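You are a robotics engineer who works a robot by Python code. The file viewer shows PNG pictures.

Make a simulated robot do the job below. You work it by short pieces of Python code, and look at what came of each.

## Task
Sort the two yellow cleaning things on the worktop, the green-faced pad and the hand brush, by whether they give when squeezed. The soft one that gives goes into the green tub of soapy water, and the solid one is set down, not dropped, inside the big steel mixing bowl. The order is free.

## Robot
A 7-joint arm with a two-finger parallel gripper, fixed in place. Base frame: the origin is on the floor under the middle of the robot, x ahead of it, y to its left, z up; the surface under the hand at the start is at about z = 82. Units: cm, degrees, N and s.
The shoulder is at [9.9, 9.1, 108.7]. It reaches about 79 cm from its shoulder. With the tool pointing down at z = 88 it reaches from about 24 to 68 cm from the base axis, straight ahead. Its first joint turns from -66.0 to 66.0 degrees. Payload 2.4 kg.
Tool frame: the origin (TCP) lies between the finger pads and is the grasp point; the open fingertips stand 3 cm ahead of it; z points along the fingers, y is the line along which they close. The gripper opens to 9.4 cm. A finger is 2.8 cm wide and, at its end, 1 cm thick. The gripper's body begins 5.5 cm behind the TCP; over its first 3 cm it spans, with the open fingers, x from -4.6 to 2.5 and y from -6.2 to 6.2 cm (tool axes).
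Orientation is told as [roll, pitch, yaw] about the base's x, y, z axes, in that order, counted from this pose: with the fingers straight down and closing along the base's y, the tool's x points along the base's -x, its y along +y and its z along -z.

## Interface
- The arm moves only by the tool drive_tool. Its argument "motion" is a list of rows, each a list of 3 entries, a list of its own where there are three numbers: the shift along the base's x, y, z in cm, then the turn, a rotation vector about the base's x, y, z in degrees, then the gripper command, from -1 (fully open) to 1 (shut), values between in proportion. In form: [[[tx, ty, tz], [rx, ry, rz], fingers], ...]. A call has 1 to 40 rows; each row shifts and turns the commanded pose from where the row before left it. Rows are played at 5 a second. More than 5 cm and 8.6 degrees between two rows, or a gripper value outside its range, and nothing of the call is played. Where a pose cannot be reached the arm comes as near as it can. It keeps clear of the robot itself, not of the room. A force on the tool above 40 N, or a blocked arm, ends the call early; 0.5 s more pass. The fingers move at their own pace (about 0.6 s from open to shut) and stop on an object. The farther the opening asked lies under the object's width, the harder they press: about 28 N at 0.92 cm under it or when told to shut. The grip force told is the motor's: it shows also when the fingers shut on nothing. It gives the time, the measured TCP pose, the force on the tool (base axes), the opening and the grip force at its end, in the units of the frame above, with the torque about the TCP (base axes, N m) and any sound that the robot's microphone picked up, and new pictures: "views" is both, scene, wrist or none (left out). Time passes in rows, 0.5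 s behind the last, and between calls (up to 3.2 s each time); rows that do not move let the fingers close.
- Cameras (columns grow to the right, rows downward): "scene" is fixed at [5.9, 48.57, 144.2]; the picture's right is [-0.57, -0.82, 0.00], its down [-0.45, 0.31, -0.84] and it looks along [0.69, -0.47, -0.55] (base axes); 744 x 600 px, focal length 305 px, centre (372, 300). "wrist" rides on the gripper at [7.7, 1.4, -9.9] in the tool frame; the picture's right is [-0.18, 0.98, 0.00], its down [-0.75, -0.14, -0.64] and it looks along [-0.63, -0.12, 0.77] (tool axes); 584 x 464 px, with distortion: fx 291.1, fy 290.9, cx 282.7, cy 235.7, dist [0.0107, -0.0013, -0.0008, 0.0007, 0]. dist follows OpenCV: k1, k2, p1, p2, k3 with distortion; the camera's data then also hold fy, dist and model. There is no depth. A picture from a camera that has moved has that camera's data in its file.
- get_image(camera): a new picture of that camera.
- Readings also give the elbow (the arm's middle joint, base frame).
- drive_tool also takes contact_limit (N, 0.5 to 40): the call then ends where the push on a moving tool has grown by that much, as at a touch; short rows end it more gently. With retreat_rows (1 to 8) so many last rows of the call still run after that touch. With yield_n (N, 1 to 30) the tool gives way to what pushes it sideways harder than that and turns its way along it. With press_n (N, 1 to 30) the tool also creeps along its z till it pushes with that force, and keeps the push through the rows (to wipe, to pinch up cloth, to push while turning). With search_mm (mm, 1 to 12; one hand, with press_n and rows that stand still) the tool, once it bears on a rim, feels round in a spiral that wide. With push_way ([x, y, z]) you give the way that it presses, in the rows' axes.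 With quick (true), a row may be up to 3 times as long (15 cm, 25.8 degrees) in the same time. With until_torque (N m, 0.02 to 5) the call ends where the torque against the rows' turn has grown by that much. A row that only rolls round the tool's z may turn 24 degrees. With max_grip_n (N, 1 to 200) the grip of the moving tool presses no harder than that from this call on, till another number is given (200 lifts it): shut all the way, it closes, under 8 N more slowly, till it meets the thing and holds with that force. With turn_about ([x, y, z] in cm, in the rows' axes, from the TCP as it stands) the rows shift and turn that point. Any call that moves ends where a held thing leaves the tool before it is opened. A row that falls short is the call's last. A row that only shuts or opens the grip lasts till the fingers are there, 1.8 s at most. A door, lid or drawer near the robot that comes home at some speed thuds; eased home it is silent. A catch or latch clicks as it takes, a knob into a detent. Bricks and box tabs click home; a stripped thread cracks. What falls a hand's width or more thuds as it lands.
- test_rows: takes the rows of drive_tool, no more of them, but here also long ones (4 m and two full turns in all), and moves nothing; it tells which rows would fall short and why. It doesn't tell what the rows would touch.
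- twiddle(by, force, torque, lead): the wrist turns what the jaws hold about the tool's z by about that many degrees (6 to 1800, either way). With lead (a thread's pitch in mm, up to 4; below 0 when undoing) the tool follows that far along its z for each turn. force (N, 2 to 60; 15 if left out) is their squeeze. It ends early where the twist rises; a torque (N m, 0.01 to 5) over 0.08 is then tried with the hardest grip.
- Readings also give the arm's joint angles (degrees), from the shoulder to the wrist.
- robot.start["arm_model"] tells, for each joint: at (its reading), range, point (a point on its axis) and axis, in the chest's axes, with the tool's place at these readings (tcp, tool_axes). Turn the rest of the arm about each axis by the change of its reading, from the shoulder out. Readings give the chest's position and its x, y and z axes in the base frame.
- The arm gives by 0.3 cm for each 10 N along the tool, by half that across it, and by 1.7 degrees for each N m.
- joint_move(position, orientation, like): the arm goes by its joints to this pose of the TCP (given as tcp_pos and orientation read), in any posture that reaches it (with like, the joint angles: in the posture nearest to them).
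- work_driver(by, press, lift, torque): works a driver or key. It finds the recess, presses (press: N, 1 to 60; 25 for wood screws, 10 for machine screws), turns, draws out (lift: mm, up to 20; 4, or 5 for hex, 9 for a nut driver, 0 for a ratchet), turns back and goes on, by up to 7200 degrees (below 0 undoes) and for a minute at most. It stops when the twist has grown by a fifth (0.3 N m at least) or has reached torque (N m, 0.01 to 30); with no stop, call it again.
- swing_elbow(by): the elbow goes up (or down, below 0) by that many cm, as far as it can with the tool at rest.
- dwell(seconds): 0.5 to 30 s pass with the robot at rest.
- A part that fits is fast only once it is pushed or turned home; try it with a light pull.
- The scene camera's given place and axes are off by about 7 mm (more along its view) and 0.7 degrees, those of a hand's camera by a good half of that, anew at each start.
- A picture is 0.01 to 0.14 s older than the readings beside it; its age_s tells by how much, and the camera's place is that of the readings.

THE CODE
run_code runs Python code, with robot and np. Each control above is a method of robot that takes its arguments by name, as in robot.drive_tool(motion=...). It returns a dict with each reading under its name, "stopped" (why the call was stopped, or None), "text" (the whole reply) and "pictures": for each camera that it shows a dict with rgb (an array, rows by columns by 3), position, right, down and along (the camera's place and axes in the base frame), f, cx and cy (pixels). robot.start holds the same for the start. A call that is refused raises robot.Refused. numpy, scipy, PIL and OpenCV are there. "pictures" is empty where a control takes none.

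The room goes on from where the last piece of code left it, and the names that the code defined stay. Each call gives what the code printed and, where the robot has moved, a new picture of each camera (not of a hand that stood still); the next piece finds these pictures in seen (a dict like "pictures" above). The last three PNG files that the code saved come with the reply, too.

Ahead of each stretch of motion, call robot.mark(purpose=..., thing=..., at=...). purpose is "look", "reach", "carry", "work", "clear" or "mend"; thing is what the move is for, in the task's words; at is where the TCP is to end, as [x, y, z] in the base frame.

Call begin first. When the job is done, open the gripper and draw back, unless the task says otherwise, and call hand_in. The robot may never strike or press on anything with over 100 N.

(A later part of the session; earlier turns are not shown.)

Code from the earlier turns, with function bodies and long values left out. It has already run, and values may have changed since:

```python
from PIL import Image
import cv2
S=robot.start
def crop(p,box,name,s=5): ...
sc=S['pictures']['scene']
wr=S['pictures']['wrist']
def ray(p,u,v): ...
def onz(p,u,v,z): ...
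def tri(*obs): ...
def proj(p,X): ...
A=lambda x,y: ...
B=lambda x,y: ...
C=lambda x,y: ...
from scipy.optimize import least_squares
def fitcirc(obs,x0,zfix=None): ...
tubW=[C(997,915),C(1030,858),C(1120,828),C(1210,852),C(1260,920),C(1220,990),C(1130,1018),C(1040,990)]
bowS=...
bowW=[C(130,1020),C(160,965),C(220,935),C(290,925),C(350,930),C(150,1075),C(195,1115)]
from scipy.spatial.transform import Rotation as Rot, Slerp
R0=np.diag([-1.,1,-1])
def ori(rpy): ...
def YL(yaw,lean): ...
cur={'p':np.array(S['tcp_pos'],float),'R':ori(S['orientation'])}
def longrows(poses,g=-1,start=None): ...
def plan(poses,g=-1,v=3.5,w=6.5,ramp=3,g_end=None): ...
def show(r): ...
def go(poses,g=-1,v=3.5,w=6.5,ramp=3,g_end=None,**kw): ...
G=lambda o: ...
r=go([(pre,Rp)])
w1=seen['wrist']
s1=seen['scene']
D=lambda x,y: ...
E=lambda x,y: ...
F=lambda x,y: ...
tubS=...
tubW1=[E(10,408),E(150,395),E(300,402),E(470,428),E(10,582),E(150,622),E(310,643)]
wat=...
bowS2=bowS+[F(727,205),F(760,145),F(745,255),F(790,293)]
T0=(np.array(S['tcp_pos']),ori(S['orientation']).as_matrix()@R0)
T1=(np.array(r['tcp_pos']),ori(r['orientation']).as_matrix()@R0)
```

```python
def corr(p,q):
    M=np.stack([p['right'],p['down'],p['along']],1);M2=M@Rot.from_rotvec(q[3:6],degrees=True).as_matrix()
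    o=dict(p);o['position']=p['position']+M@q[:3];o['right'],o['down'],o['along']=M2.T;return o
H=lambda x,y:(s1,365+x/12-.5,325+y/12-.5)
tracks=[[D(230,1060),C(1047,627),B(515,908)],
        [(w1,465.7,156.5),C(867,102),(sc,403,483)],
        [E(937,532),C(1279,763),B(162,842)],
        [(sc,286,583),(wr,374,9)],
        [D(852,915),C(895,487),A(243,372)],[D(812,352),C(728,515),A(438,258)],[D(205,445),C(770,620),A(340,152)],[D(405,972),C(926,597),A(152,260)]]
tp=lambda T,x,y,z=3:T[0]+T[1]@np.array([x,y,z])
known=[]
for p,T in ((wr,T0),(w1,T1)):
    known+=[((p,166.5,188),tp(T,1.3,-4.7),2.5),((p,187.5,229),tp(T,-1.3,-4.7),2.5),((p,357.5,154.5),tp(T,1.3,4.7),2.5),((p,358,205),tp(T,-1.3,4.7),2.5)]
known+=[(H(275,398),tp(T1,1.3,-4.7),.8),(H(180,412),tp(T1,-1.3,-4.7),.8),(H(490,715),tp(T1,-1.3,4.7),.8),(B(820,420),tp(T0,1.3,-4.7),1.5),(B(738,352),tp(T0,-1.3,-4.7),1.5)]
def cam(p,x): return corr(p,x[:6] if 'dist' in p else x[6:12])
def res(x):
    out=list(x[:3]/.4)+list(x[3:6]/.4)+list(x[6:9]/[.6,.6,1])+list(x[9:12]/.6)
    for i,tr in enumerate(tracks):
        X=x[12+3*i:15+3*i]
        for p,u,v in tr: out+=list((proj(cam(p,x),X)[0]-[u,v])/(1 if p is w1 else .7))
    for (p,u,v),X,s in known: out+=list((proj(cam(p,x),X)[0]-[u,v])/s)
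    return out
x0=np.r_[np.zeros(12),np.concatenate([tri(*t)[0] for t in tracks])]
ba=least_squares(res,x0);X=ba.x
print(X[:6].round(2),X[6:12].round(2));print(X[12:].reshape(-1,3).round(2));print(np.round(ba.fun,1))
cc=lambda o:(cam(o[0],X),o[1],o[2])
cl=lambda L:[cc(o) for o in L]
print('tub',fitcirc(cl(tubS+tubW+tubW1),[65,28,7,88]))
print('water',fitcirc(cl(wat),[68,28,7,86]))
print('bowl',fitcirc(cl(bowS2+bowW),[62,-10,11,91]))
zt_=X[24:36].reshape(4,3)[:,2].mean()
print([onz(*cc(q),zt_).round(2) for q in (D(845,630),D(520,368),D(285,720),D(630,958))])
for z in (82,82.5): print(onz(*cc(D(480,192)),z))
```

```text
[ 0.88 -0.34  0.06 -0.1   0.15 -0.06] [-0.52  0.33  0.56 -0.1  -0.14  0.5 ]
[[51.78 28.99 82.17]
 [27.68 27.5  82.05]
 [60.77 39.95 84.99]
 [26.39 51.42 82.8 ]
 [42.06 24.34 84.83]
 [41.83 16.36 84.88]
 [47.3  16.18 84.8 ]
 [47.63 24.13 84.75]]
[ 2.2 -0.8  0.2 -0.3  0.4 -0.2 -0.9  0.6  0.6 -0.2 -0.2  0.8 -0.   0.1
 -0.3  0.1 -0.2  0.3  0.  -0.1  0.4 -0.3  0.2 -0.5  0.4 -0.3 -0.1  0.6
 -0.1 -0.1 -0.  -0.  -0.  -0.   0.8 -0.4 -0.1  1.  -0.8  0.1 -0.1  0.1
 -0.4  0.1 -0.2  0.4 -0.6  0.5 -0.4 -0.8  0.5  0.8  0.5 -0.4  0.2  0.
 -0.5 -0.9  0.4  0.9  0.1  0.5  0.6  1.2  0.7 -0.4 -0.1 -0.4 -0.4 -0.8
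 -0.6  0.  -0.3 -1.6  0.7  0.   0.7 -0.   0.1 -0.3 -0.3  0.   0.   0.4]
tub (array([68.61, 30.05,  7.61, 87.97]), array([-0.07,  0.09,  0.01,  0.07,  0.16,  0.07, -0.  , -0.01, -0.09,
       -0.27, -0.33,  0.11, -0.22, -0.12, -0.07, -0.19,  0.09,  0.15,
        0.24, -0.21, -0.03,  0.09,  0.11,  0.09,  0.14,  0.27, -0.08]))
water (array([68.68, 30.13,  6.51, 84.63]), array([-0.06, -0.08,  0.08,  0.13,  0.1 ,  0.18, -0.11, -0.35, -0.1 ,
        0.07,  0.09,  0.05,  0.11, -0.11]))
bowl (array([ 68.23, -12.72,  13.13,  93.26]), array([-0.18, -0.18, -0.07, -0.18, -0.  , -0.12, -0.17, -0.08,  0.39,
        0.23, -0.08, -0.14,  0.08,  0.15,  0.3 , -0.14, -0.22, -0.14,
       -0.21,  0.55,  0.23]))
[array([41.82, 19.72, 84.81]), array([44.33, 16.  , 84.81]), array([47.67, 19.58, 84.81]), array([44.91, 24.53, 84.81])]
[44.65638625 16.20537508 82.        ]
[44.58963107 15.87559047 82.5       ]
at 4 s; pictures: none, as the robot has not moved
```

```python
Rp=YL(88,22); grasp=np.array([44.7,19.6,85.9])
robot.mark(purpose='reach',thing='green-faced pad',at=grasp.tolist())
r=go([(grasp,Rp)],v=2.2,ramp=2,views='wrist')
Image.fromarray(r['pictures']['wrist']['rgb']).save('a.png')
Z=[0,0,0]
if r['stopped'] is None and abs(r['ft_force'][2])<3:
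    robot.mark(purpose='work',thing='squeeze the green-faced pad',at=grasp.tolist())
    r=robot.drive_tool(motion=[[Z,Z,1]],max_grip_n=3,views='wrist');show(r)
    Image.fromarray(r['pictures']['wrist']['rgb']).save('b.png')
    r=robot.drive_tool(motion=[[Z,Z,1]]*3,max_grip_n=14);show(r)
```

```text
7 rows
{'stopped': None, 't': 5.7, 'tcp_pos': [44.62, 19.52, 85.67], 'orientation': [0.1, -21.9, 88.1], 'ft_force': [0.4, 0.0, 0.2], 'moment': [0.0, 0.0, 0.02], 'opening': 9.4, 'finger_force': 0.0, 'joint angles': [14.8, -41.1, 50.1, 110.9, 67.4, 21.0, -126.1], 'elbow': [34.62, 7.08, 128.92]}
{'stopped': None, 't': 10.8, 'tcp_pos': [44.61, 19.52, 85.68], 'orientation': [0.2, -21.8, 87.8], 'ft_force': [0.2, -0.8, 1.2], 'moment': [-0.01, 0.03, 0.0], 'opening': 5.73, 'finger_force': 1.8, 'joint angles': [14.9, -41.3, 50.1, 111.0, 67.9, 20.8, -126.2], 'elbow': [34.57, 7.36, 128.72]}
mean force: [0.07, 0.04, 0.04]
{'stopped': None, 't': 11.9, 'tcp_pos': [44.62, 19.51, 85.69], 'orientation': [0.1, -22.0, 87.7], 'ft_force': [0.0, 0.2, 1.7], 'moment': [-0.01, 0.04, 0.01], 'opening': 4.25, 'finger_force': 7.5, 'joint angles': [15.0, -41.3, 50.1, 111.0, 68.0, 20.8, -126.3], 'elbow': [34.57, 7.36, 128.72]}
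mean force: [0.05, 0.07, 0.91]
at 12 s; pictures: scene, wrist, a.png, b.png
```

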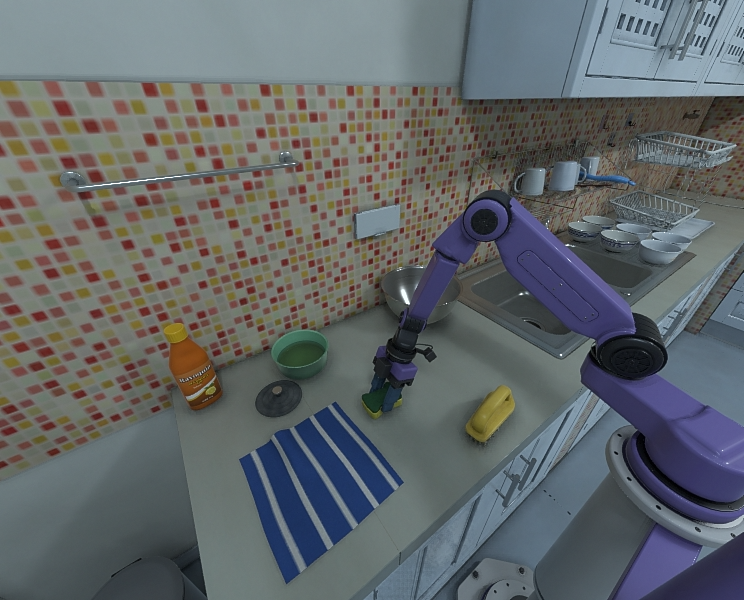

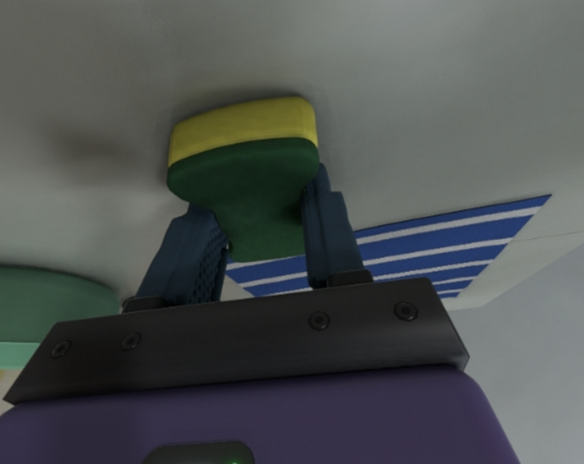

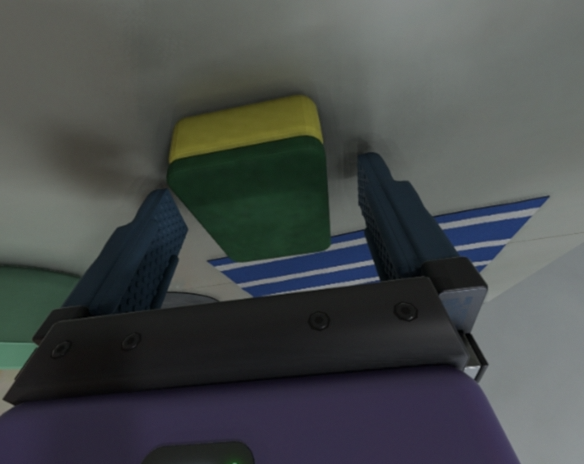

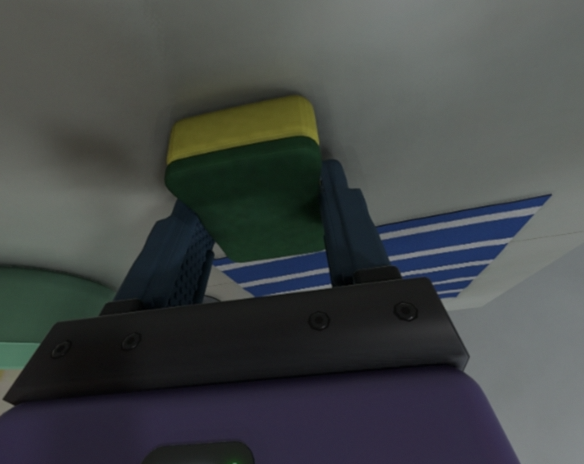

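```python
Rt=YL(24,22); over=np.array([68.0,29.8,93.5])
gp=G(4.0)
robot.mark(purpose='carry',thing='green-faced pad to the green tub',at=[68.0,29.8,87.0])
r=go([((45.5,19.9,91.5),YL(84,22)),((55,24.3,96),YL(52,22)),(over,Rt)],g=gp,v=3.0,w=6,ramp=3)
```

```text
15 rows
{'stopped': None, 't': 15.3, 'tcp_pos': [68.1, 29.54, 93.61], 'orientation': [0.2, -22.1, 23.9], 'ft_force': [0.5, 0.1, -0.8], 'moment': [0.01, 0.01, 0.05], 'opening': 4.23, 'finger_force': 6.2, 'joint angles': [-23.4, -0.1, 67.4, 47.5, 0.5, 43.0, -0.8], 'elbow': [38.07, 16.91, 120.65]}
at 15 s; pictures: scene, wrist
```

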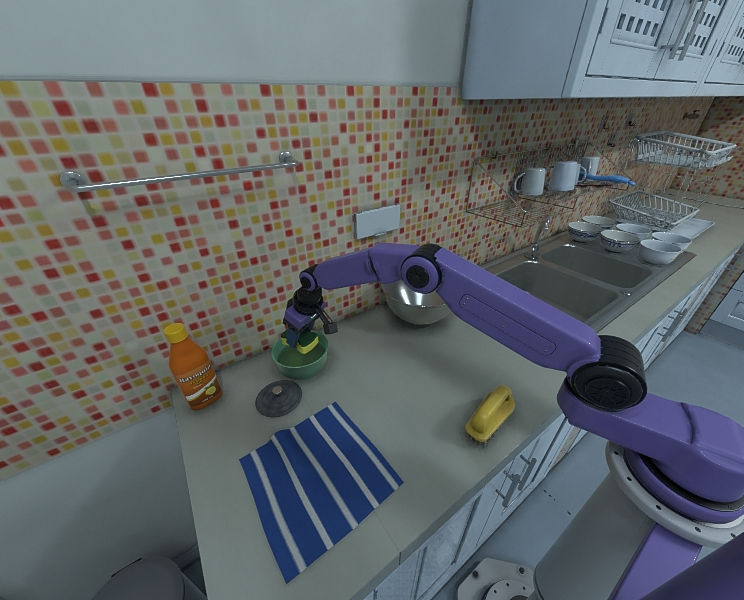

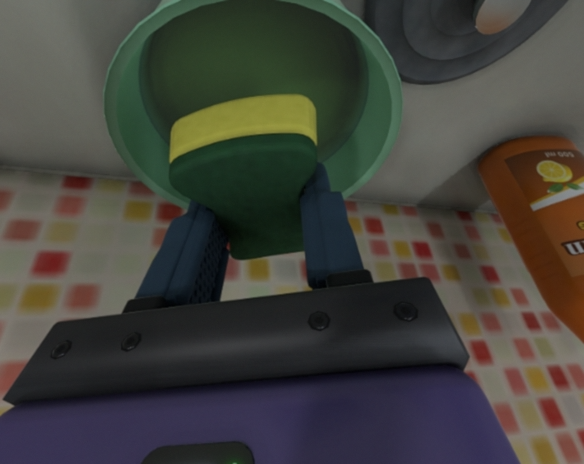

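```python
w2=seen['wrist'];s2=seen['scene']
rim2=[(w2,*q) for q in ((104.5,105),(110,67),(127,35),(155,10),(112,140),(135,174),(160,195),(403,100),(397,70),(378,37),(350,12),(397,138),(377,172),(350,196))]
print(fitcirc(cl(rim2),[68,30,7,88],88))
print(fitcirc(cl(rim2+tubS+tubW+tubW1),[68,30,7,88]))
im=w2['rgb'].copy();th=np.linspace(0,2*np.pi,60)
for u,v in proj(cam(w2,X),np.c_[68.61+7.61*np.cos(th),30.05+7.61*np.sin(th),th*0+88]): cv2.circle(im,(int(round(u)),int(round(v))),1,(255,0,0),-1)
Image.fromarray(im).resize((1168,928)).save('a.png')
crop(s2,(255,290,355,390),'b.png',9)
```

```text
(array([68.89, 29.99,  7.43, 88.  ]), array([-0.03, -0.  ,  0.04,  0.04, -0.01, -0.03, -0.01, -0.03, -0.02,
       -0.  ,  0.  , -0.03,  0.  ,  0.06]))
(array([68.81, 30.04,  7.56, 87.9 ]), array([-0.1 , -0.12, -0.11, -0.15, -0.04,  0.  ,  0.06, -0.21, -0.23,
       -0.23, -0.24, -0.17, -0.07,  0.06, -0.06,  0.18,  0.15,  0.24,
        0.34,  0.25,  0.12,  0.04, -0.1 , -0.33, -0.36,  0.06, -0.12,
        0.05,  0.13, -0.04,  0.14,  0.11,  0.17, -0.23, -0.1 ,  0.04,
        0.1 ,  0.12,  0.17,  0.37,  0.09]))
at 15 s; pictures: a.png, b.png
```

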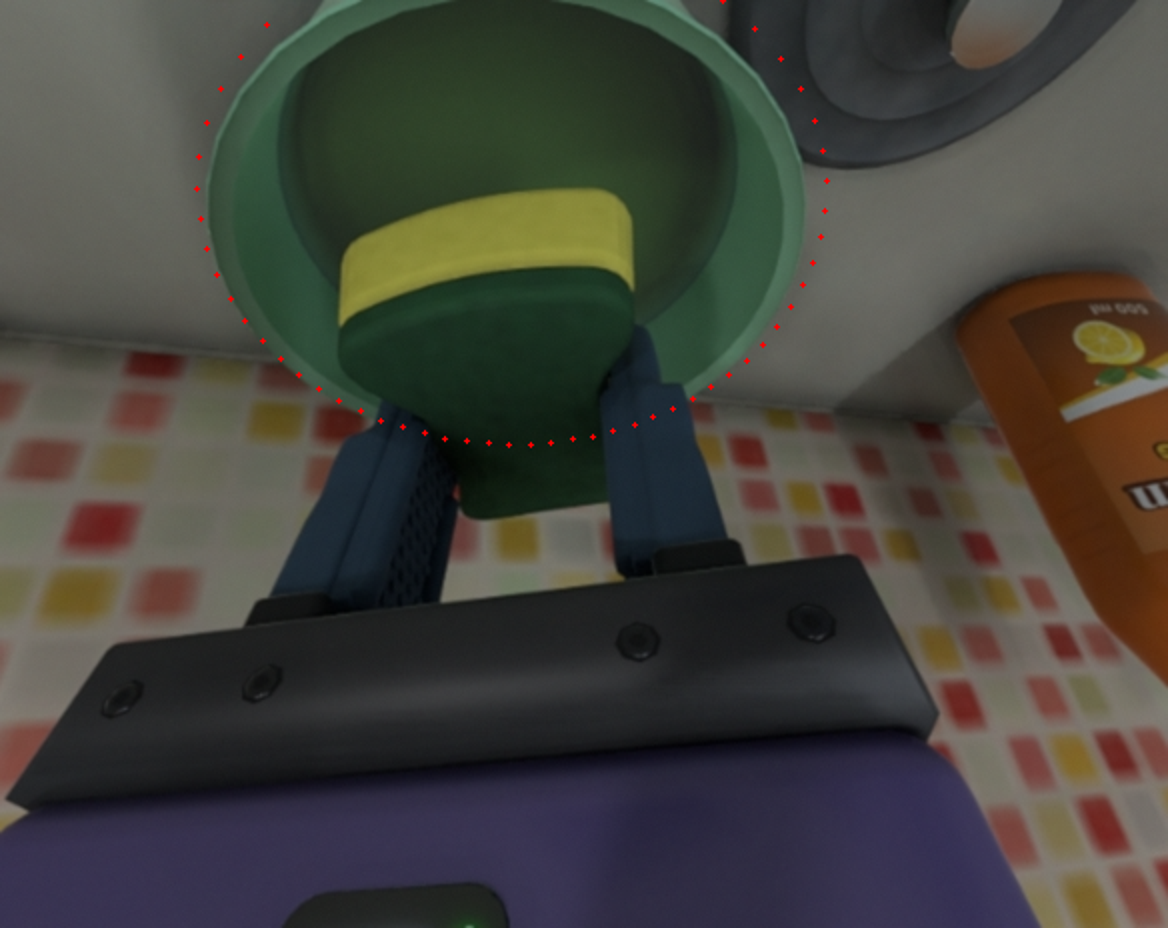

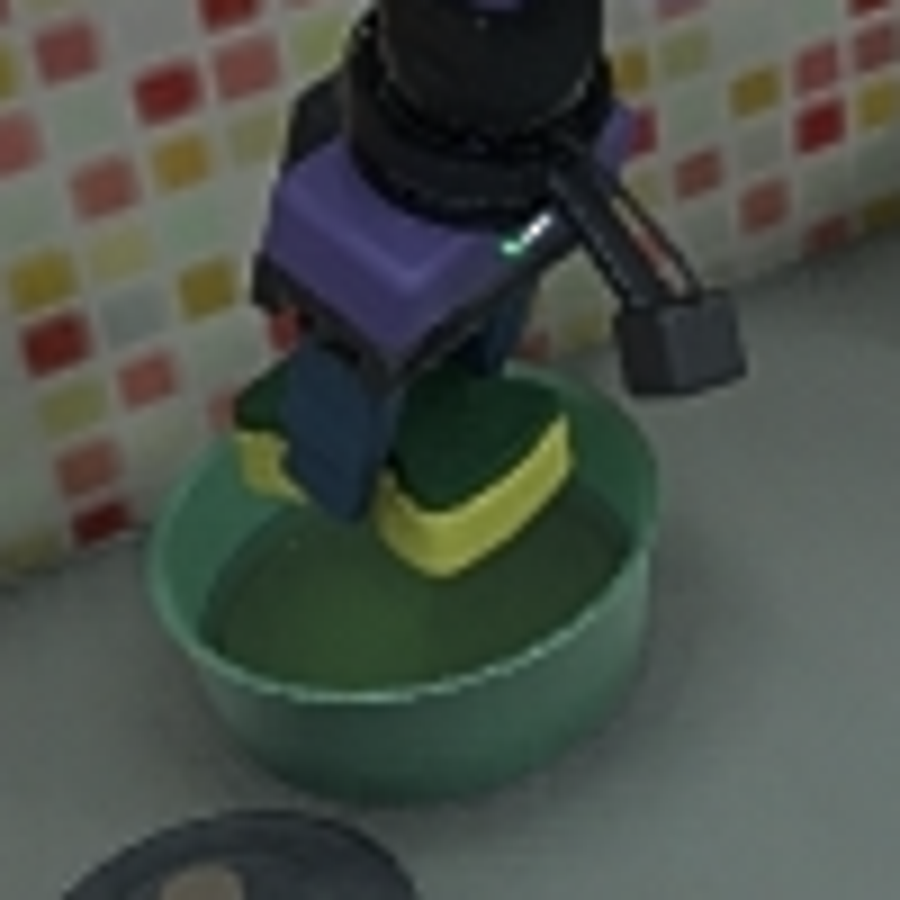

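```python
low=np.array([68.15,29.95,86.9])
robot.mark(purpose='carry',thing='green-faced pad into the green tub',at=low.tolist())
r=go([(low,Rt)],g=gp,v=1.3,ramp=2)
```

```text
7 rows
{'stopped': None, 't': 17.0, 'tcp_pos': [68.19, 29.95, 86.89], 'orientation': [0.1, -22.2, 24.1], 'ft_force': [-0.1, 0.0, 0.1], 'moment': [-0.03, -0.03, 0.03], 'opening': 4.23, 'finger_force': 6.6, 'joint angles': [-23.3, -0.3, 76.4, 43.4, 0.5, 38.0, -0.8], 'elbow': [38.84, 16.76, 116.44]}
at 17 s; pictures: scene, wrist
```

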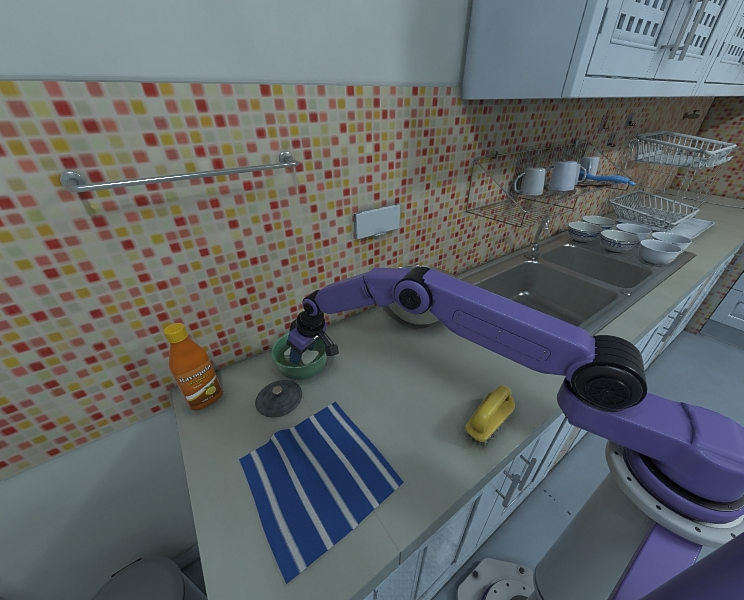

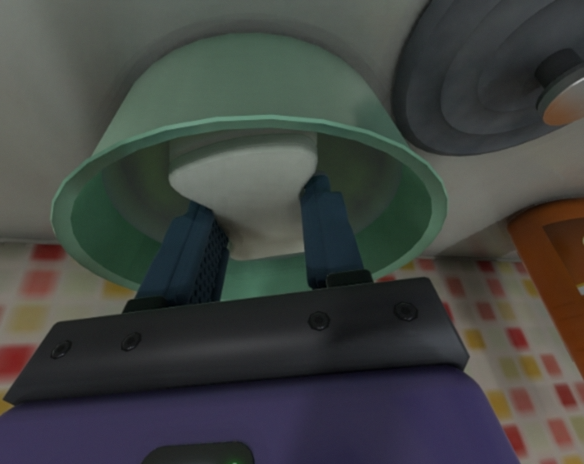

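```python
crop(seen['scene'],(455,375,525,455),'a.png',14)
crop(wr,(5,40,125,125),'b.png',10)
```

```text
at 17 s; pictures: a.png, b.png
```

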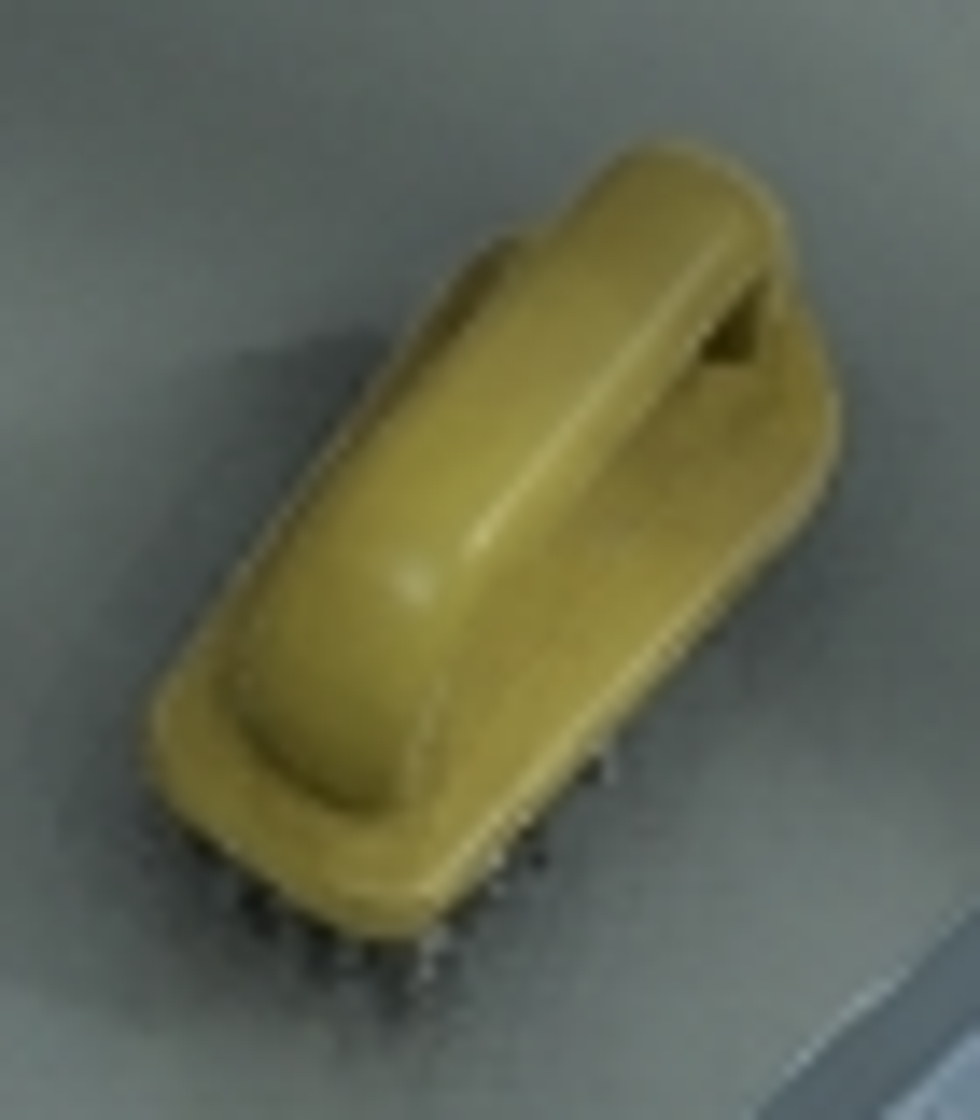

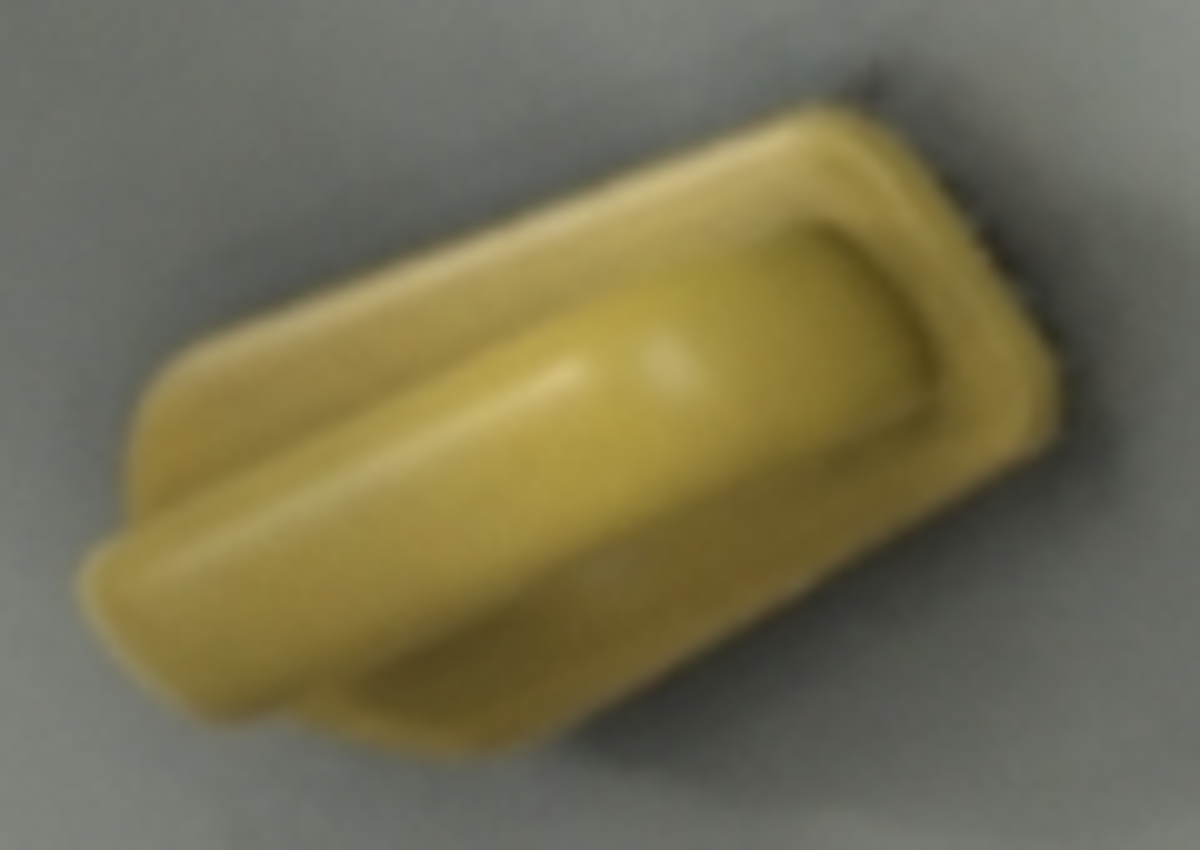

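```python
s3=seen['scene']
I=lambda x,y:cc((s3,455+x/14-.5,375+y/14-.5))
J=lambda x,y:cc((wr,5+x/10-.5,40+y/10-.5))
print(tri(I(405,925),J(825,110)),tri(I(150,735),J(1050,420)),tri(I(830,470),J(165,375)),tri(I(510,240),J(510,755)))
print('handle end',tri(I(780,215),J(85,575)),tri(I(640,150),J(215,720)))
print('handle foot',tri(I(385,810),J(815,225)),tri(I(225,690),J(935,400)))
for z in (85,86):
    print(z,[onz(*q,z).round(1) for q in (I(405,925),I(150,735),I(830,470),I(510,240))],[onz(*q,z).round(1) for q in (J(825,110),J(1050,420),J(165,375),J(510,755))])
for z in (88,89,90):
    print(z,[onz(*q,z).round(1) for q in (I(410,560),I(700,190),J(640,400),J(160,630))])
```

```text
(array([23.49,  9.98, 85.39]), [0.08, 0.08]) (array([27.74, 10.71, 85.29]), [0.05, 0.05]) (array([24.86, -2.49, 84.77]), [0.07, 0.07]) (array([30.81, -1.71, 84.68]), [0.33, 0.33])
handle end (array([26.64, -1.73, 89.61]), [0.02, 0.02]) (array([28.77, -1.27, 89.55]), [0.1, 0.1])
handle foot (array([24.72,  9.11, 85.8 ]), [0.0, 0.0]) (array([27.03, 10.13, 86.84]), [0.03, 0.03])
85 [array([23.6,  9.8, 85. ]), array([27.8, 10.5, 85. ]), array([24.8, -2.2, 85. ]), array([30.7, -1.9, 85. ])] [array([23.5,  9.7, 85. ]), array([27.8, 10.6, 85. ]), array([24.8, -2.4, 85. ]), array([30.8, -1. , 85. ])]
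86 [array([23.3, 10.5, 86. ]), array([27.5, 11.1, 86. ]), array([24.5, -1.3, 86. ]), array([30.3, -1. , 86. ])] [array([23.4, 10.2, 86. ]), array([27.7, 11.2, 86. ]), array([24.8, -1.6, 86. ]), array([30.6, -0.2, 86. ])]
88 [array([26.5,  7. , 88. ]), array([28.3, -2.6, 88. ]), array([26.1,  6.6, 88. ]), array([27.7, -2.6, 88. ])]
89 [array([26.1,  7.7, 89. ]), array([27.9, -1.7, 89. ]), array([26.1,  7.3, 89. ]), array([27.6, -1.7, 89. ])]
90 [array([25.8,  8.5, 90. ]), array([27.5, -0.8, 90. ]), array([26.,  8., 90.]), array([27.4, -0.9, 90. ])]
at 17 s; pictures: none, as the robot has not moved
```

```python
robot.mark(purpose='clear',thing='green-faced pad in the green tub',at=[67.3,29.6,95.0])
go_=G(7.3)
r=robot.drive_tool(motion=[[Z,Z,go_]]);show(r)
for yaw,mid in ((-81,-30),(99,62)):
    Rb=YL(yaw,10)
    ps=[((67.3,29.6,95),Rt),((48,18,101),YL(mid,16)),((26.7,4,98),Rb),((26.7,4,89.5),Rb),((29,3,100),Rb),((48,-4,106),YL((yaw-11)/2,10)),((68,-12.7,104),YL(-11,10)),((68,-12.7,89.5),YL(-11,10))]
    print(yaw,robot.test_rows(motion=longrows(ps,go_))['text'])
```

```text
{'stopped': None, 't': 17.8, 'tcp_pos': [68.11, 29.93, 86.86], 'orientation': [-0.1, -21.8, 24.1], 'ft_force': [-0.1, 0.1, -0.3], 'moment': [0.0, -0.01, -0.02], 'opening': 7.31, 'finger_force': 0.1, 'joint angles': [-23.5, -0.3, 76.6, 42.8, 0.0, 38.8, -0.3], 'elbow': [39.03, 16.91, 116.22]}
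mean force: [0.26, -0.08, -0.14]
-81 every row is in reach
99 every row is in reach
at 18 s; pictures: scene, wrist
```

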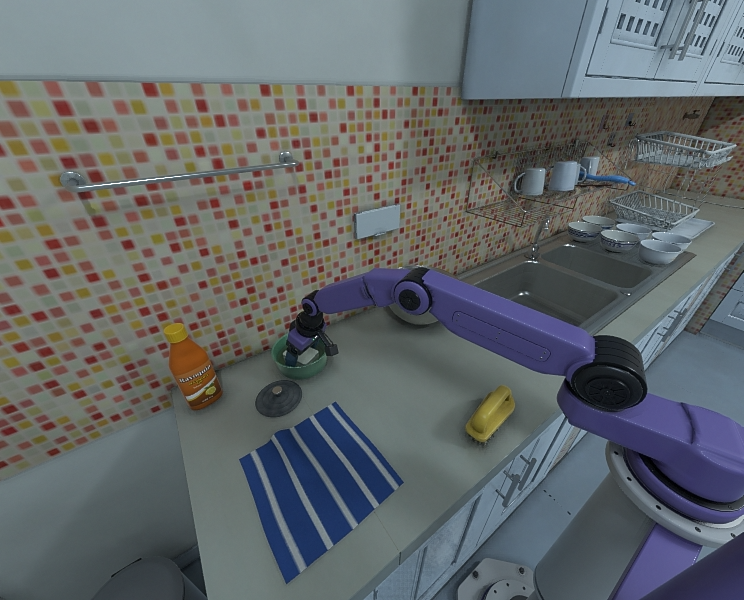

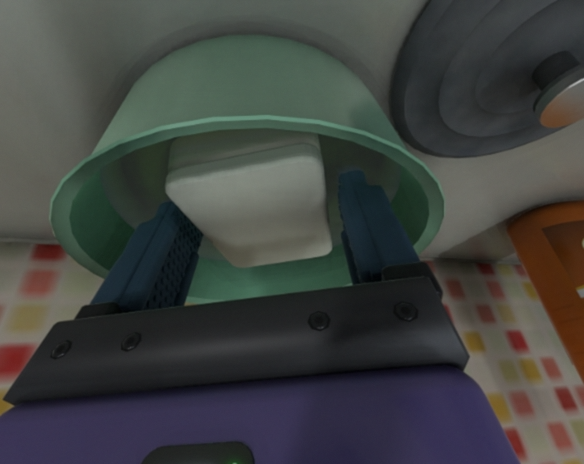

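```python
Rb=YL(-81,10); zb=(Rb.as_matrix()@R0)[:,2]
gb=np.array([26.7,4.2,89.5]); preb=gb-8.5*zb
robot.mark(purpose='reach',thing='hand brush',at=preb.tolist())
r=go([((67.3,29.6,94.5),Rt),((58,24,100),YL(3,20)),((37,12,102),YL(-55,13)),(preb,Rb)],g=go_,v=3.3,w=6.8,ramp=3)
```

```text
22 rows
{'stopped': None, 't': 24.4, 'tcp_pos': [26.83, 5.72, 97.91], 'orientation': [-0.2, -10.0, -80.8], 'ft_force': [1.1, 0.2, 0.0], 'moment': [0.02, -0.03, 0.0], 'opening': 7.31, 'finger_force': 0.0, 'joint angles': [-61.7, 69.4, 7.1, 147.8, -24.0, 24.1, 94.9], 'elbow': [12.36, 11.13, 140.6]}
at 25 s; pictures: scene, wrist
```

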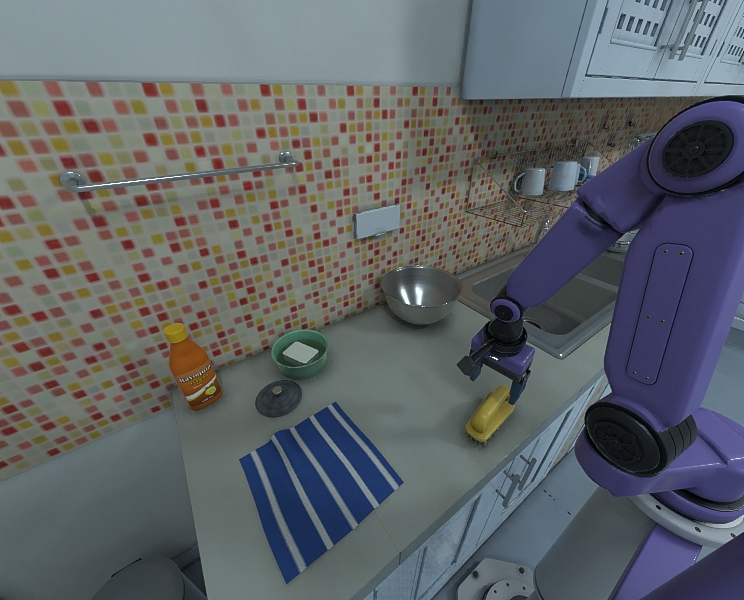

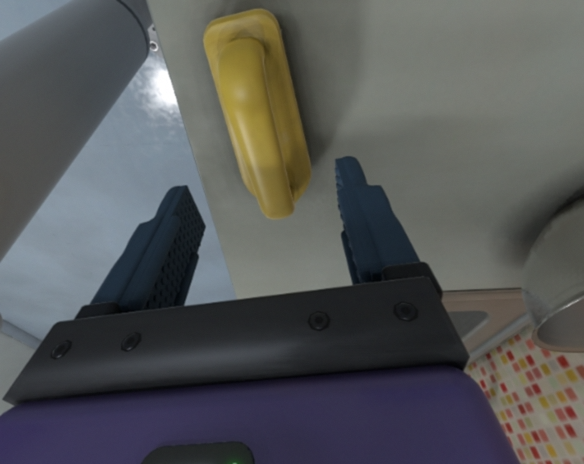

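```python
w3=seen['wrist'];s4=seen['scene']
crop(w3,(185,0,335,230),'a.png',6)
crop(w3,(484,170,584,370),'b.png',6)
crop(s4,(370,255,475,340),'c.png',11)
```

```text
at 25 s; pictures: a.png, b.png, c.png
```

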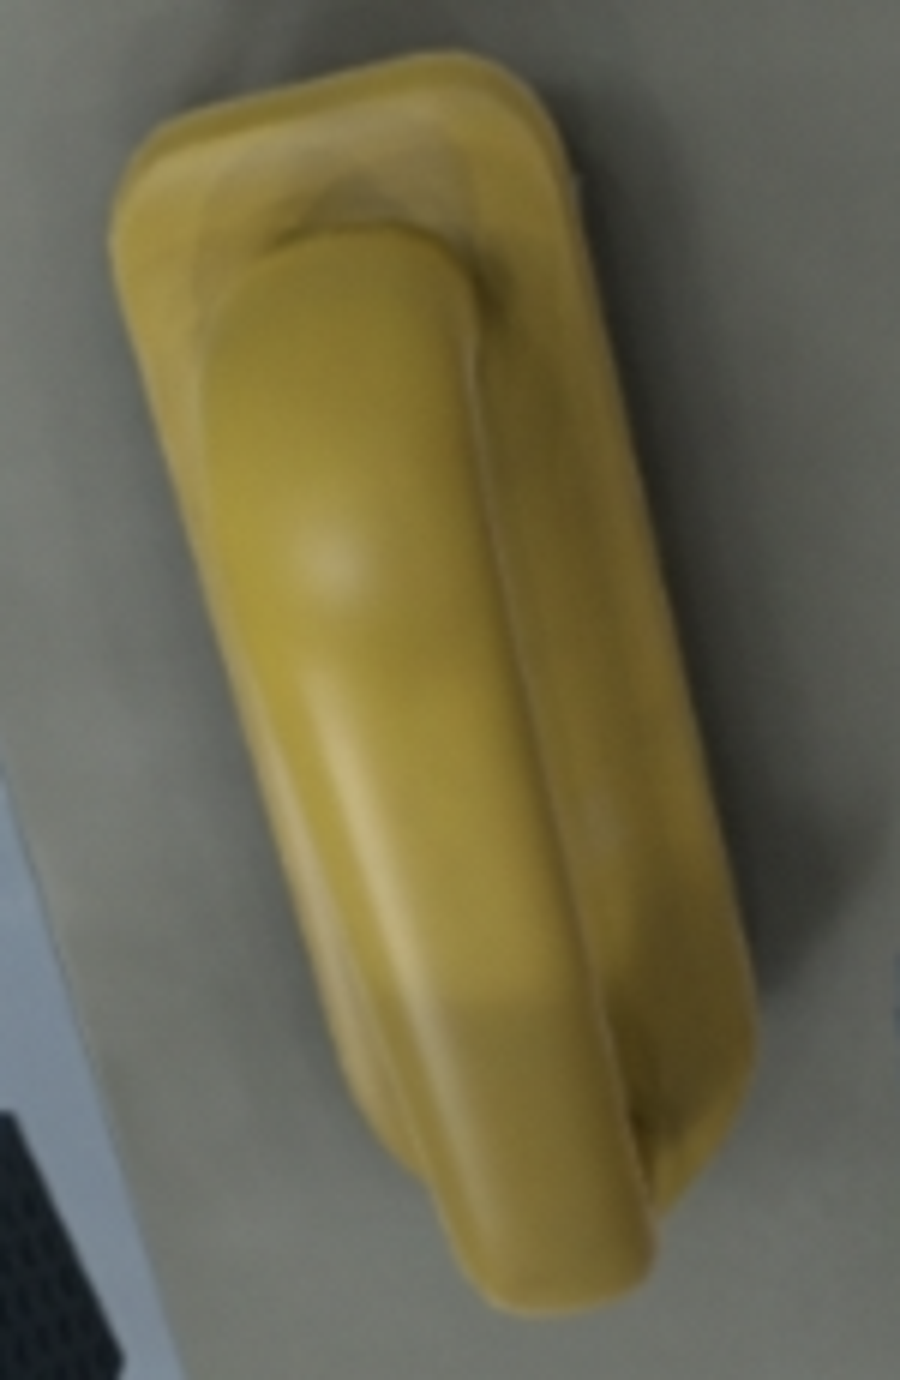

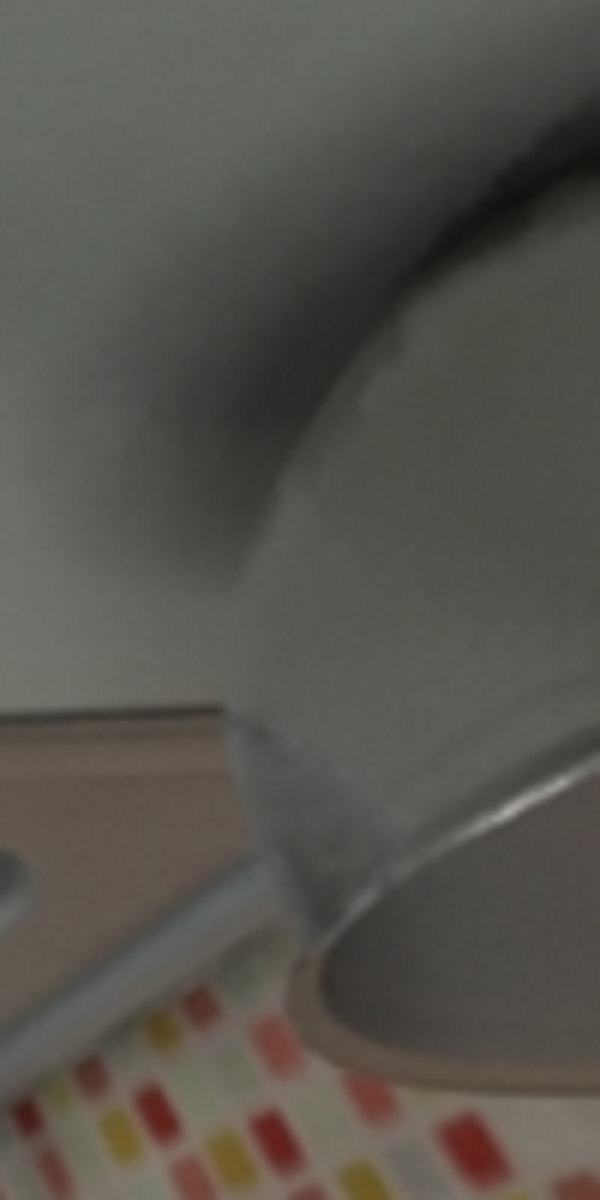

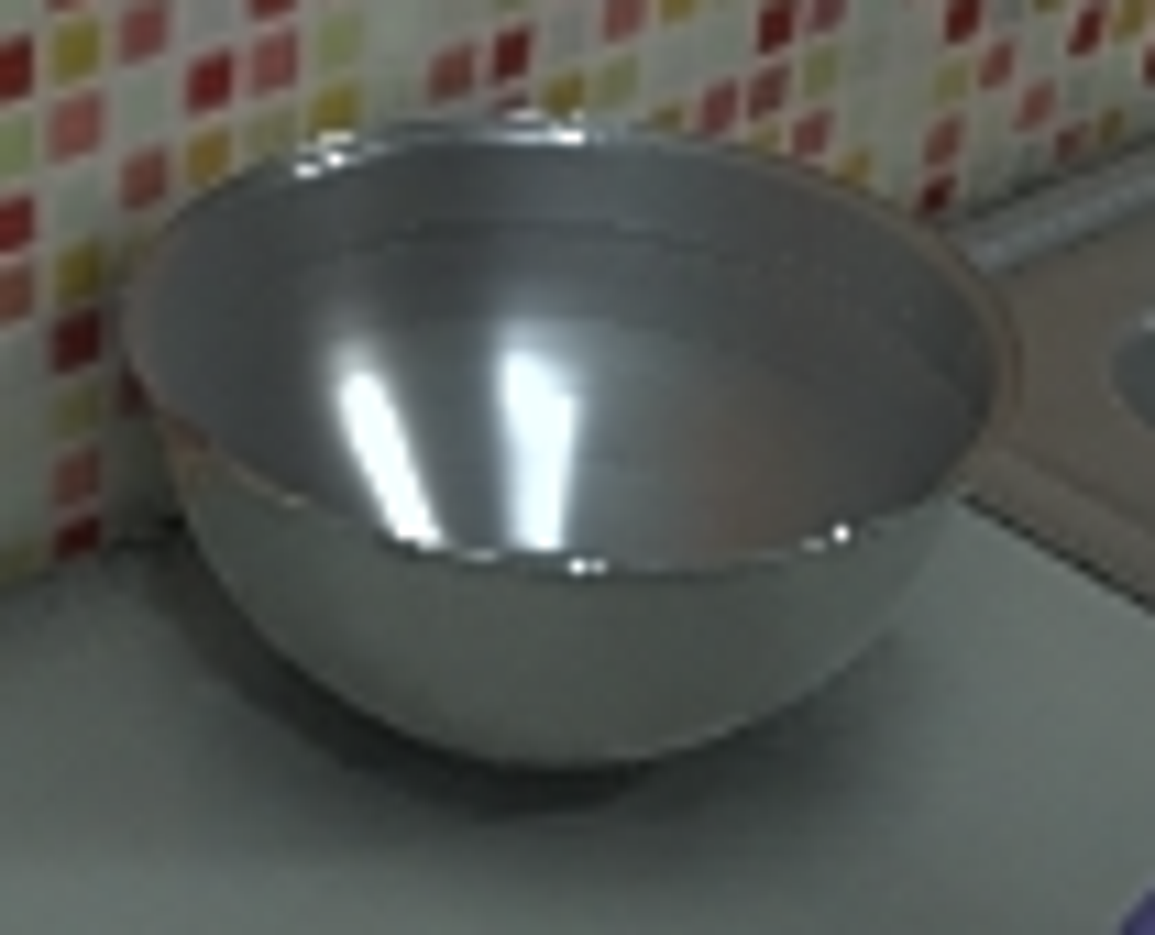

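```python
K_=lambda x,y:cc((w3,185+x/6-.5,y/6-.5))
L_=lambda x,y:cc((w3,484+x/6-.5,170+y/6-.5))
M_=lambda x,y:cc((s4,370+x/11-.5,255+y/11-.5))
print(tri(K_(135,160),J(825,110),I(405,925)),tri(K_(515,75),J(1050,420),I(150,735)))
print('handle end',tri(K_(490,1300),J(85,575),I(780,215)),tri(K_(650,1275),J(215,720),I(640,150)))
for z in (85,):
    print('plate',[onz(*q,z).round(2) for q in (K_(112,250),K_(345,1070),K_(565,160),K_(760,1030),K_(300,88))])
for z in (88.5,89,89.5):
    a=[onz(*q,z) for q in (K_(240,660),K_(520,640),K_(340,940),K_(585,920),K_(430,1180),K_(640,1160))]
    print(z,[((a[i]+a[i+1])/2).round(2) for i in (0,2,4)],[round(np.linalg.norm(a[i]-a[i+1]),2) for i in (0,2,4)])
bw3=[L_(590,760),L_(480,820),L_(370,885),L_(288,1000),L_(340,1068),L_(450,1090),L_(590,1095)]
bs4=[M_(122,320),M_(170,215),M_(330,140),M_(520,115),M_(720,135),M_(900,205),M_(1025,360),M_(970,475),M_(840,542),M_(600,574),M_(420,548),M_(280,502),M_(160,410)]
print(fitcirc(bw3+bs4+cl(bowW),[68,-13,13,93]))
```

```text
(array([23.5 , 10.14, 85.54]), [0.14, 0.14, 0.06]) (array([27.53, 10.96, 85.79]), [0.21, 0.18, 0.02])
handle end (array([26.46, -1.15, 90.19]), [0.11, 0.13, 0.06]) (array([28.55, -0.72, 90.17]), [0.09, 0.15, 0.12])
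plate [array([23.09,  9.35, 85.  ]), array([24.13, -1.35, 85.  ]), array([27.8, 10. , 85. ]), array([30.38, -0.88, 85.  ]), array([25.22, 10.65, 85.  ])]
88.5 [array([25.73,  6.78, 88.5 ]), array([26.32,  3.42, 88.5 ]), array([27.01, -0.35, 88.5 ])] [np.float64(2.88), np.float64(2.89), np.float64(2.83)]
89 [array([25.78,  7.03, 89.  ]), array([26.36,  3.76, 89.  ]), array([27.02,  0.1 , 89.  ])] [np.float64(2.8), np.float64(2.81), np.float64(2.75)]
89.5 [array([25.83,  7.27, 89.5 ]), array([26.39,  4.1 , 89.5 ]), array([27.04,  0.54, 89.5 ])] [np.float64(2.71), np.float64(2.72), np.float64(2.67)]
(array([ 67.49, -12.13,  13.06,  93.93]), array([ 0.18,  0.11,  0.28,  0.09,  0.25,  0.24,  0.29, -0.02,  0.01,
       -0.21, -0.11,  0.04, -0.1 , -0.12, -0.08, -0.01,  0.18,  0.09,
        0.2 ,  0.02, -0.05, -0.4 , -0.39, -0.24, -0.26,  0.17, -0.16]))
at 25 s; pictures: none, as the robot has not moved
```

```python
Rb=YL(-80,10); gb=np.array([26.3,4.2,89.7])
robot.mark(purpose='reach',thing='hand brush',at=gb.tolist())
r=go([(gb,Rb)],g=go_,g_end=G(5.2),v=2.2,ramp=2,views='wrist')
Image.fromarray(r['pictures']['wrist']['rgb']).save('a.png')
if r['stopped'] is None and abs(r['ft_force'][2])<3 and np.linalg.norm(np.array(r['tcp_pos'])-gb)<0.6:
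    robot.mark(purpose='work',thing='squeeze the hand brush',at=gb.tolist())
    r=robot.drive_tool(motion=[[Z,Z,1]],max_grip_n=8);show(r)
    r=robot.drive_tool(motion=[[Z,Z,1]]*2,max_grip_n=26);show(r)
```

```text
NOT MOVED would fall short: row 1, 3, 5 (row 1: joint 1, 4 at its end (1 is at the shoulder); short by 0.8 cm and 0.0 degrees; another posture of the arm reaches the last pose)
Traceback (most recent call last):
  File "code20", line 5, in <module>
    Image.fromarray(r['pictures']['wrist']['rgb']).save('a.png')
                    ~^^^^^^^^^^^^
TypeError: 'NoneType' object is not subscriptable
at 25 s; pictures: scene, wrist
```

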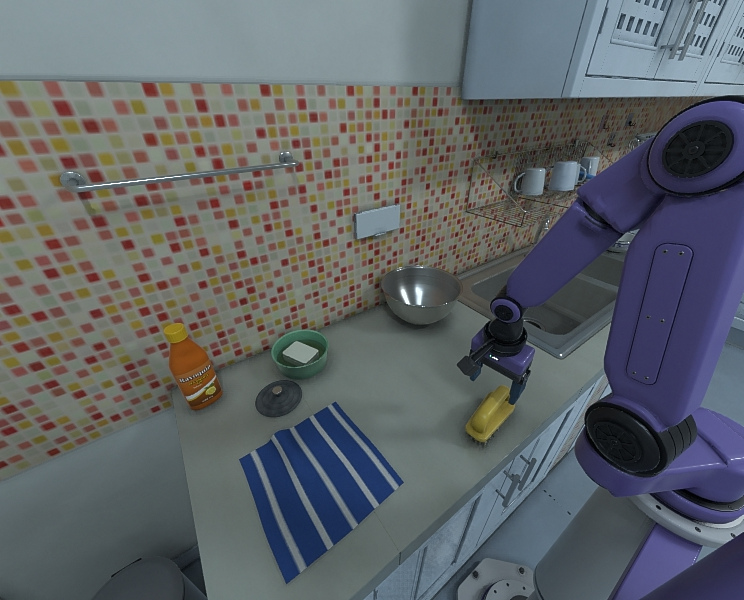

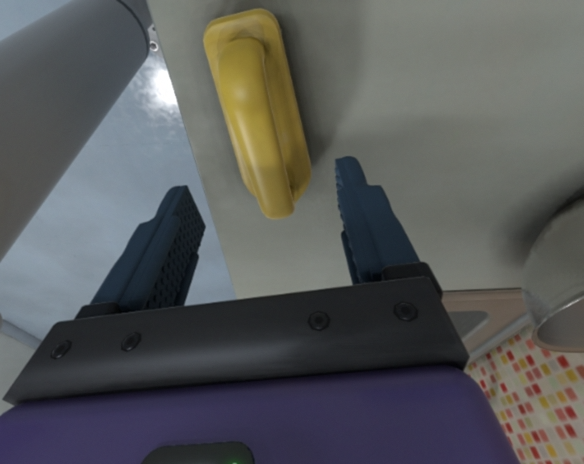

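```python
print(cur['p'])
def tst(poses,**k):
    rows=plan(poses,**k); return robot.test_rows(motion=rows)['text']
print('single',robot.test_rows(motion=longrows([(gb,Rb)],go_))['text'])
for dx in (0.3,0.6,1.0):
    print('bulge',dx,tst([((26.47+dx,5.2,95.5),Rb),(gb,Rb)],v=2.2,ramp=2))
for tilt in (2,4):
    Q=Rot.from_euler('y',tilt,degrees=True)*Rb
    print('tilt',tilt,tst([(gb,Q)],v=2.2,ramp=2))
for lean in (7,5):
    print('lean',lean,tst([(gb,YL(-80,lean))],v=2.2,ramp=2))
```

```text
[26.46910124  5.65783738 97.8708659 ]
single would fall short: row 1 (row 1: joint 1, 4 at its end (1 is at the shoulder); short by 8.3 cm and 1.0 degrees; another posture of the arm reaches the last pose)
bulge 0.3 would fall short: row 2, 4, 6 (row 2: joint 1, 4 at its end (1 is at the shoulder); short by 1.4 cm and 1.0 degrees; another posture of the arm reaches the last pose)
bulge 0.6 would fall short: row 4, 6 (row 4: joint 1, 4 at its end (1 is at the shoulder); short by 2.1 cm and 0.0 degrees; another posture of the arm reaches the last pose)
bulge 1.0 would fall short: row 5 (row 5: joint 1, 4 at its end (1 is at the shoulder); short by 1.5 cm and 0.0 degrees; another posture of the arm reaches the last pose)
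tilt 2 would fall short: row 1 (row 1: joint 1, 4 at its end (1 is at the shoulder); short by 0.8 cm and 0.0 degrees; another posture of the arm reaches the last pose)
tilt 4 would fall short: row 2 (row 2: joint 1, 4 at its end (1 is at the shoulder); short by 1.5 cm and 0.0 degrees; another posture of the arm reaches the last pose)
lean 7 would fall short: row 1, 3 (row 1: joint 1, 4 at its end (1 is at the shoulder); short by 0.8 cm and 0.0 degrees; another posture of the arm reaches the last pose)
lean 5 would fall short: row 1 (row 1: joint 1, 4 at its end (1 is at the shoulder); short by 0.8 cm and 0.0 degrees; another posture of the arm reaches the last pose)
at 31 s; pictures: scene, wrist
```

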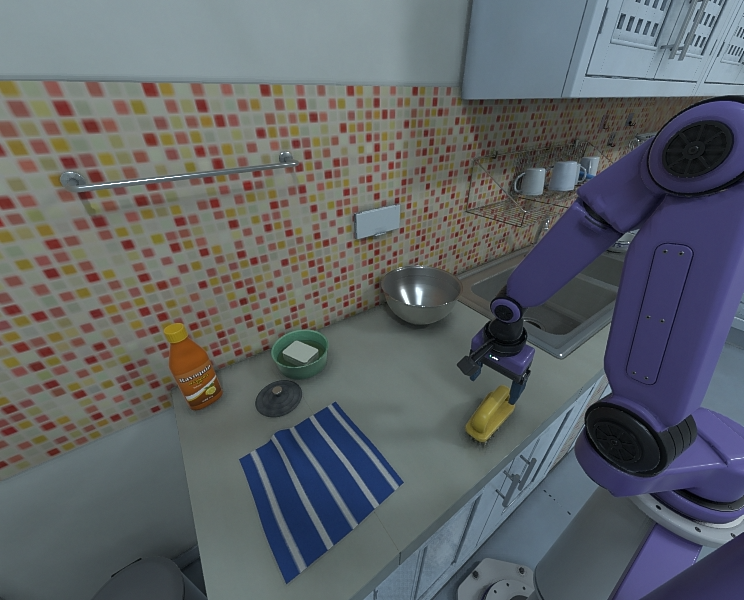

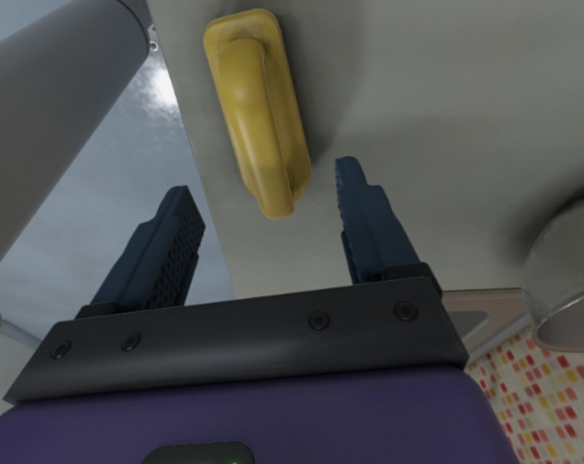

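```python
am=S['arm_model'];ch=np.array(S['chest position'])
def fk(q):
    Rm=np.eye(3);t=np.zeros(3);pts=[]
    for i in range(7):
        a=np.array(am['axis'][i]);p=np.array(am['point'][i]);pts.append(Rm@p+t+ch)
        Ri=Rot.from_rotvec(a/np.linalg.norm(a)*(q[i]-am['at'][i]),degrees=True).as_matrix()
        t=Rm@(p-Ri@p)+t;Rm=Rm@Ri
    return Rm@np.array(am['tcp'])+t+ch,Rm@np.array(am['tool_axes']).T,pts
q=[-61.7, 69.4, 7.1, 147.8, -24.0, 24.1, 94.9]
p_,R_,pts=fk(q);print(p_,pts[2],pts[5],np.linalg.norm(pts[5]-pts[2]))
for j4 in (147,145,143):
    q2=list(q);q2[3]=j4;pp=fk(q2)[2];print(j4,np.linalg.norm(pp[5]-pp[2]))
def wd(rows):
    p,R=cur['p'].copy(),cur['R'];o=[]
    for d,rv,_ in rows:
        p=p+d;R=Rot.from_rotvec(rv,degrees=True)*R
        o.append(round(float(np.linalg.norm(p-19.8*(R.as_matrix()@R0)[:,2]-pts[2])),2))
    return o
gb=np.array([26.42,3.6,89.6])
for lean,tilt in ((6,2),(6,3),(5,2)):
    Q=Rot.from_euler('y',tilt,degrees=True)*YL(-80,lean)
    for ramp in (1,2):
        rows=plan([((26.6,4.6,95),Q),(gb,Q)],v=2.2,w=4,ramp=ramp)
        print(lean,tilt,ramp,wd(rows),robot.test_rows(motion=rows)['text'])
```

```text
[26.60591526  5.81294892 97.96071376] [  6.23296703  11.88414376 112.11      ] [ 26.07602701   9.20166795 117.46137533] 20.726309937813
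147 21.088814004329404
145 21.99088730656053
143 22.886712733589675
6 2 1 [20.87, 21.5, 21.47, 21.55, 21.63] every row is in reach
6 2 2 [20.77, 21.2, 21.46, 21.5, 21.58, 21.63] every row is in reach
6 3 1 [20.98, 21.83, 21.8, 21.88, 21.96] every row is in reach
6 3 2 [20.84, 21.43, 21.79, 21.83, 21.91, 21.96] every row is in reach
5 2 1 [20.91, 21.65, 21.62, 21.7, 21.78] every row is in reach
5 2 2 [20.79, 21.28, 21.61, 21.65, 21.73, 21.78] every row is in reach
at 35 s; pictures: scene, wrist
```

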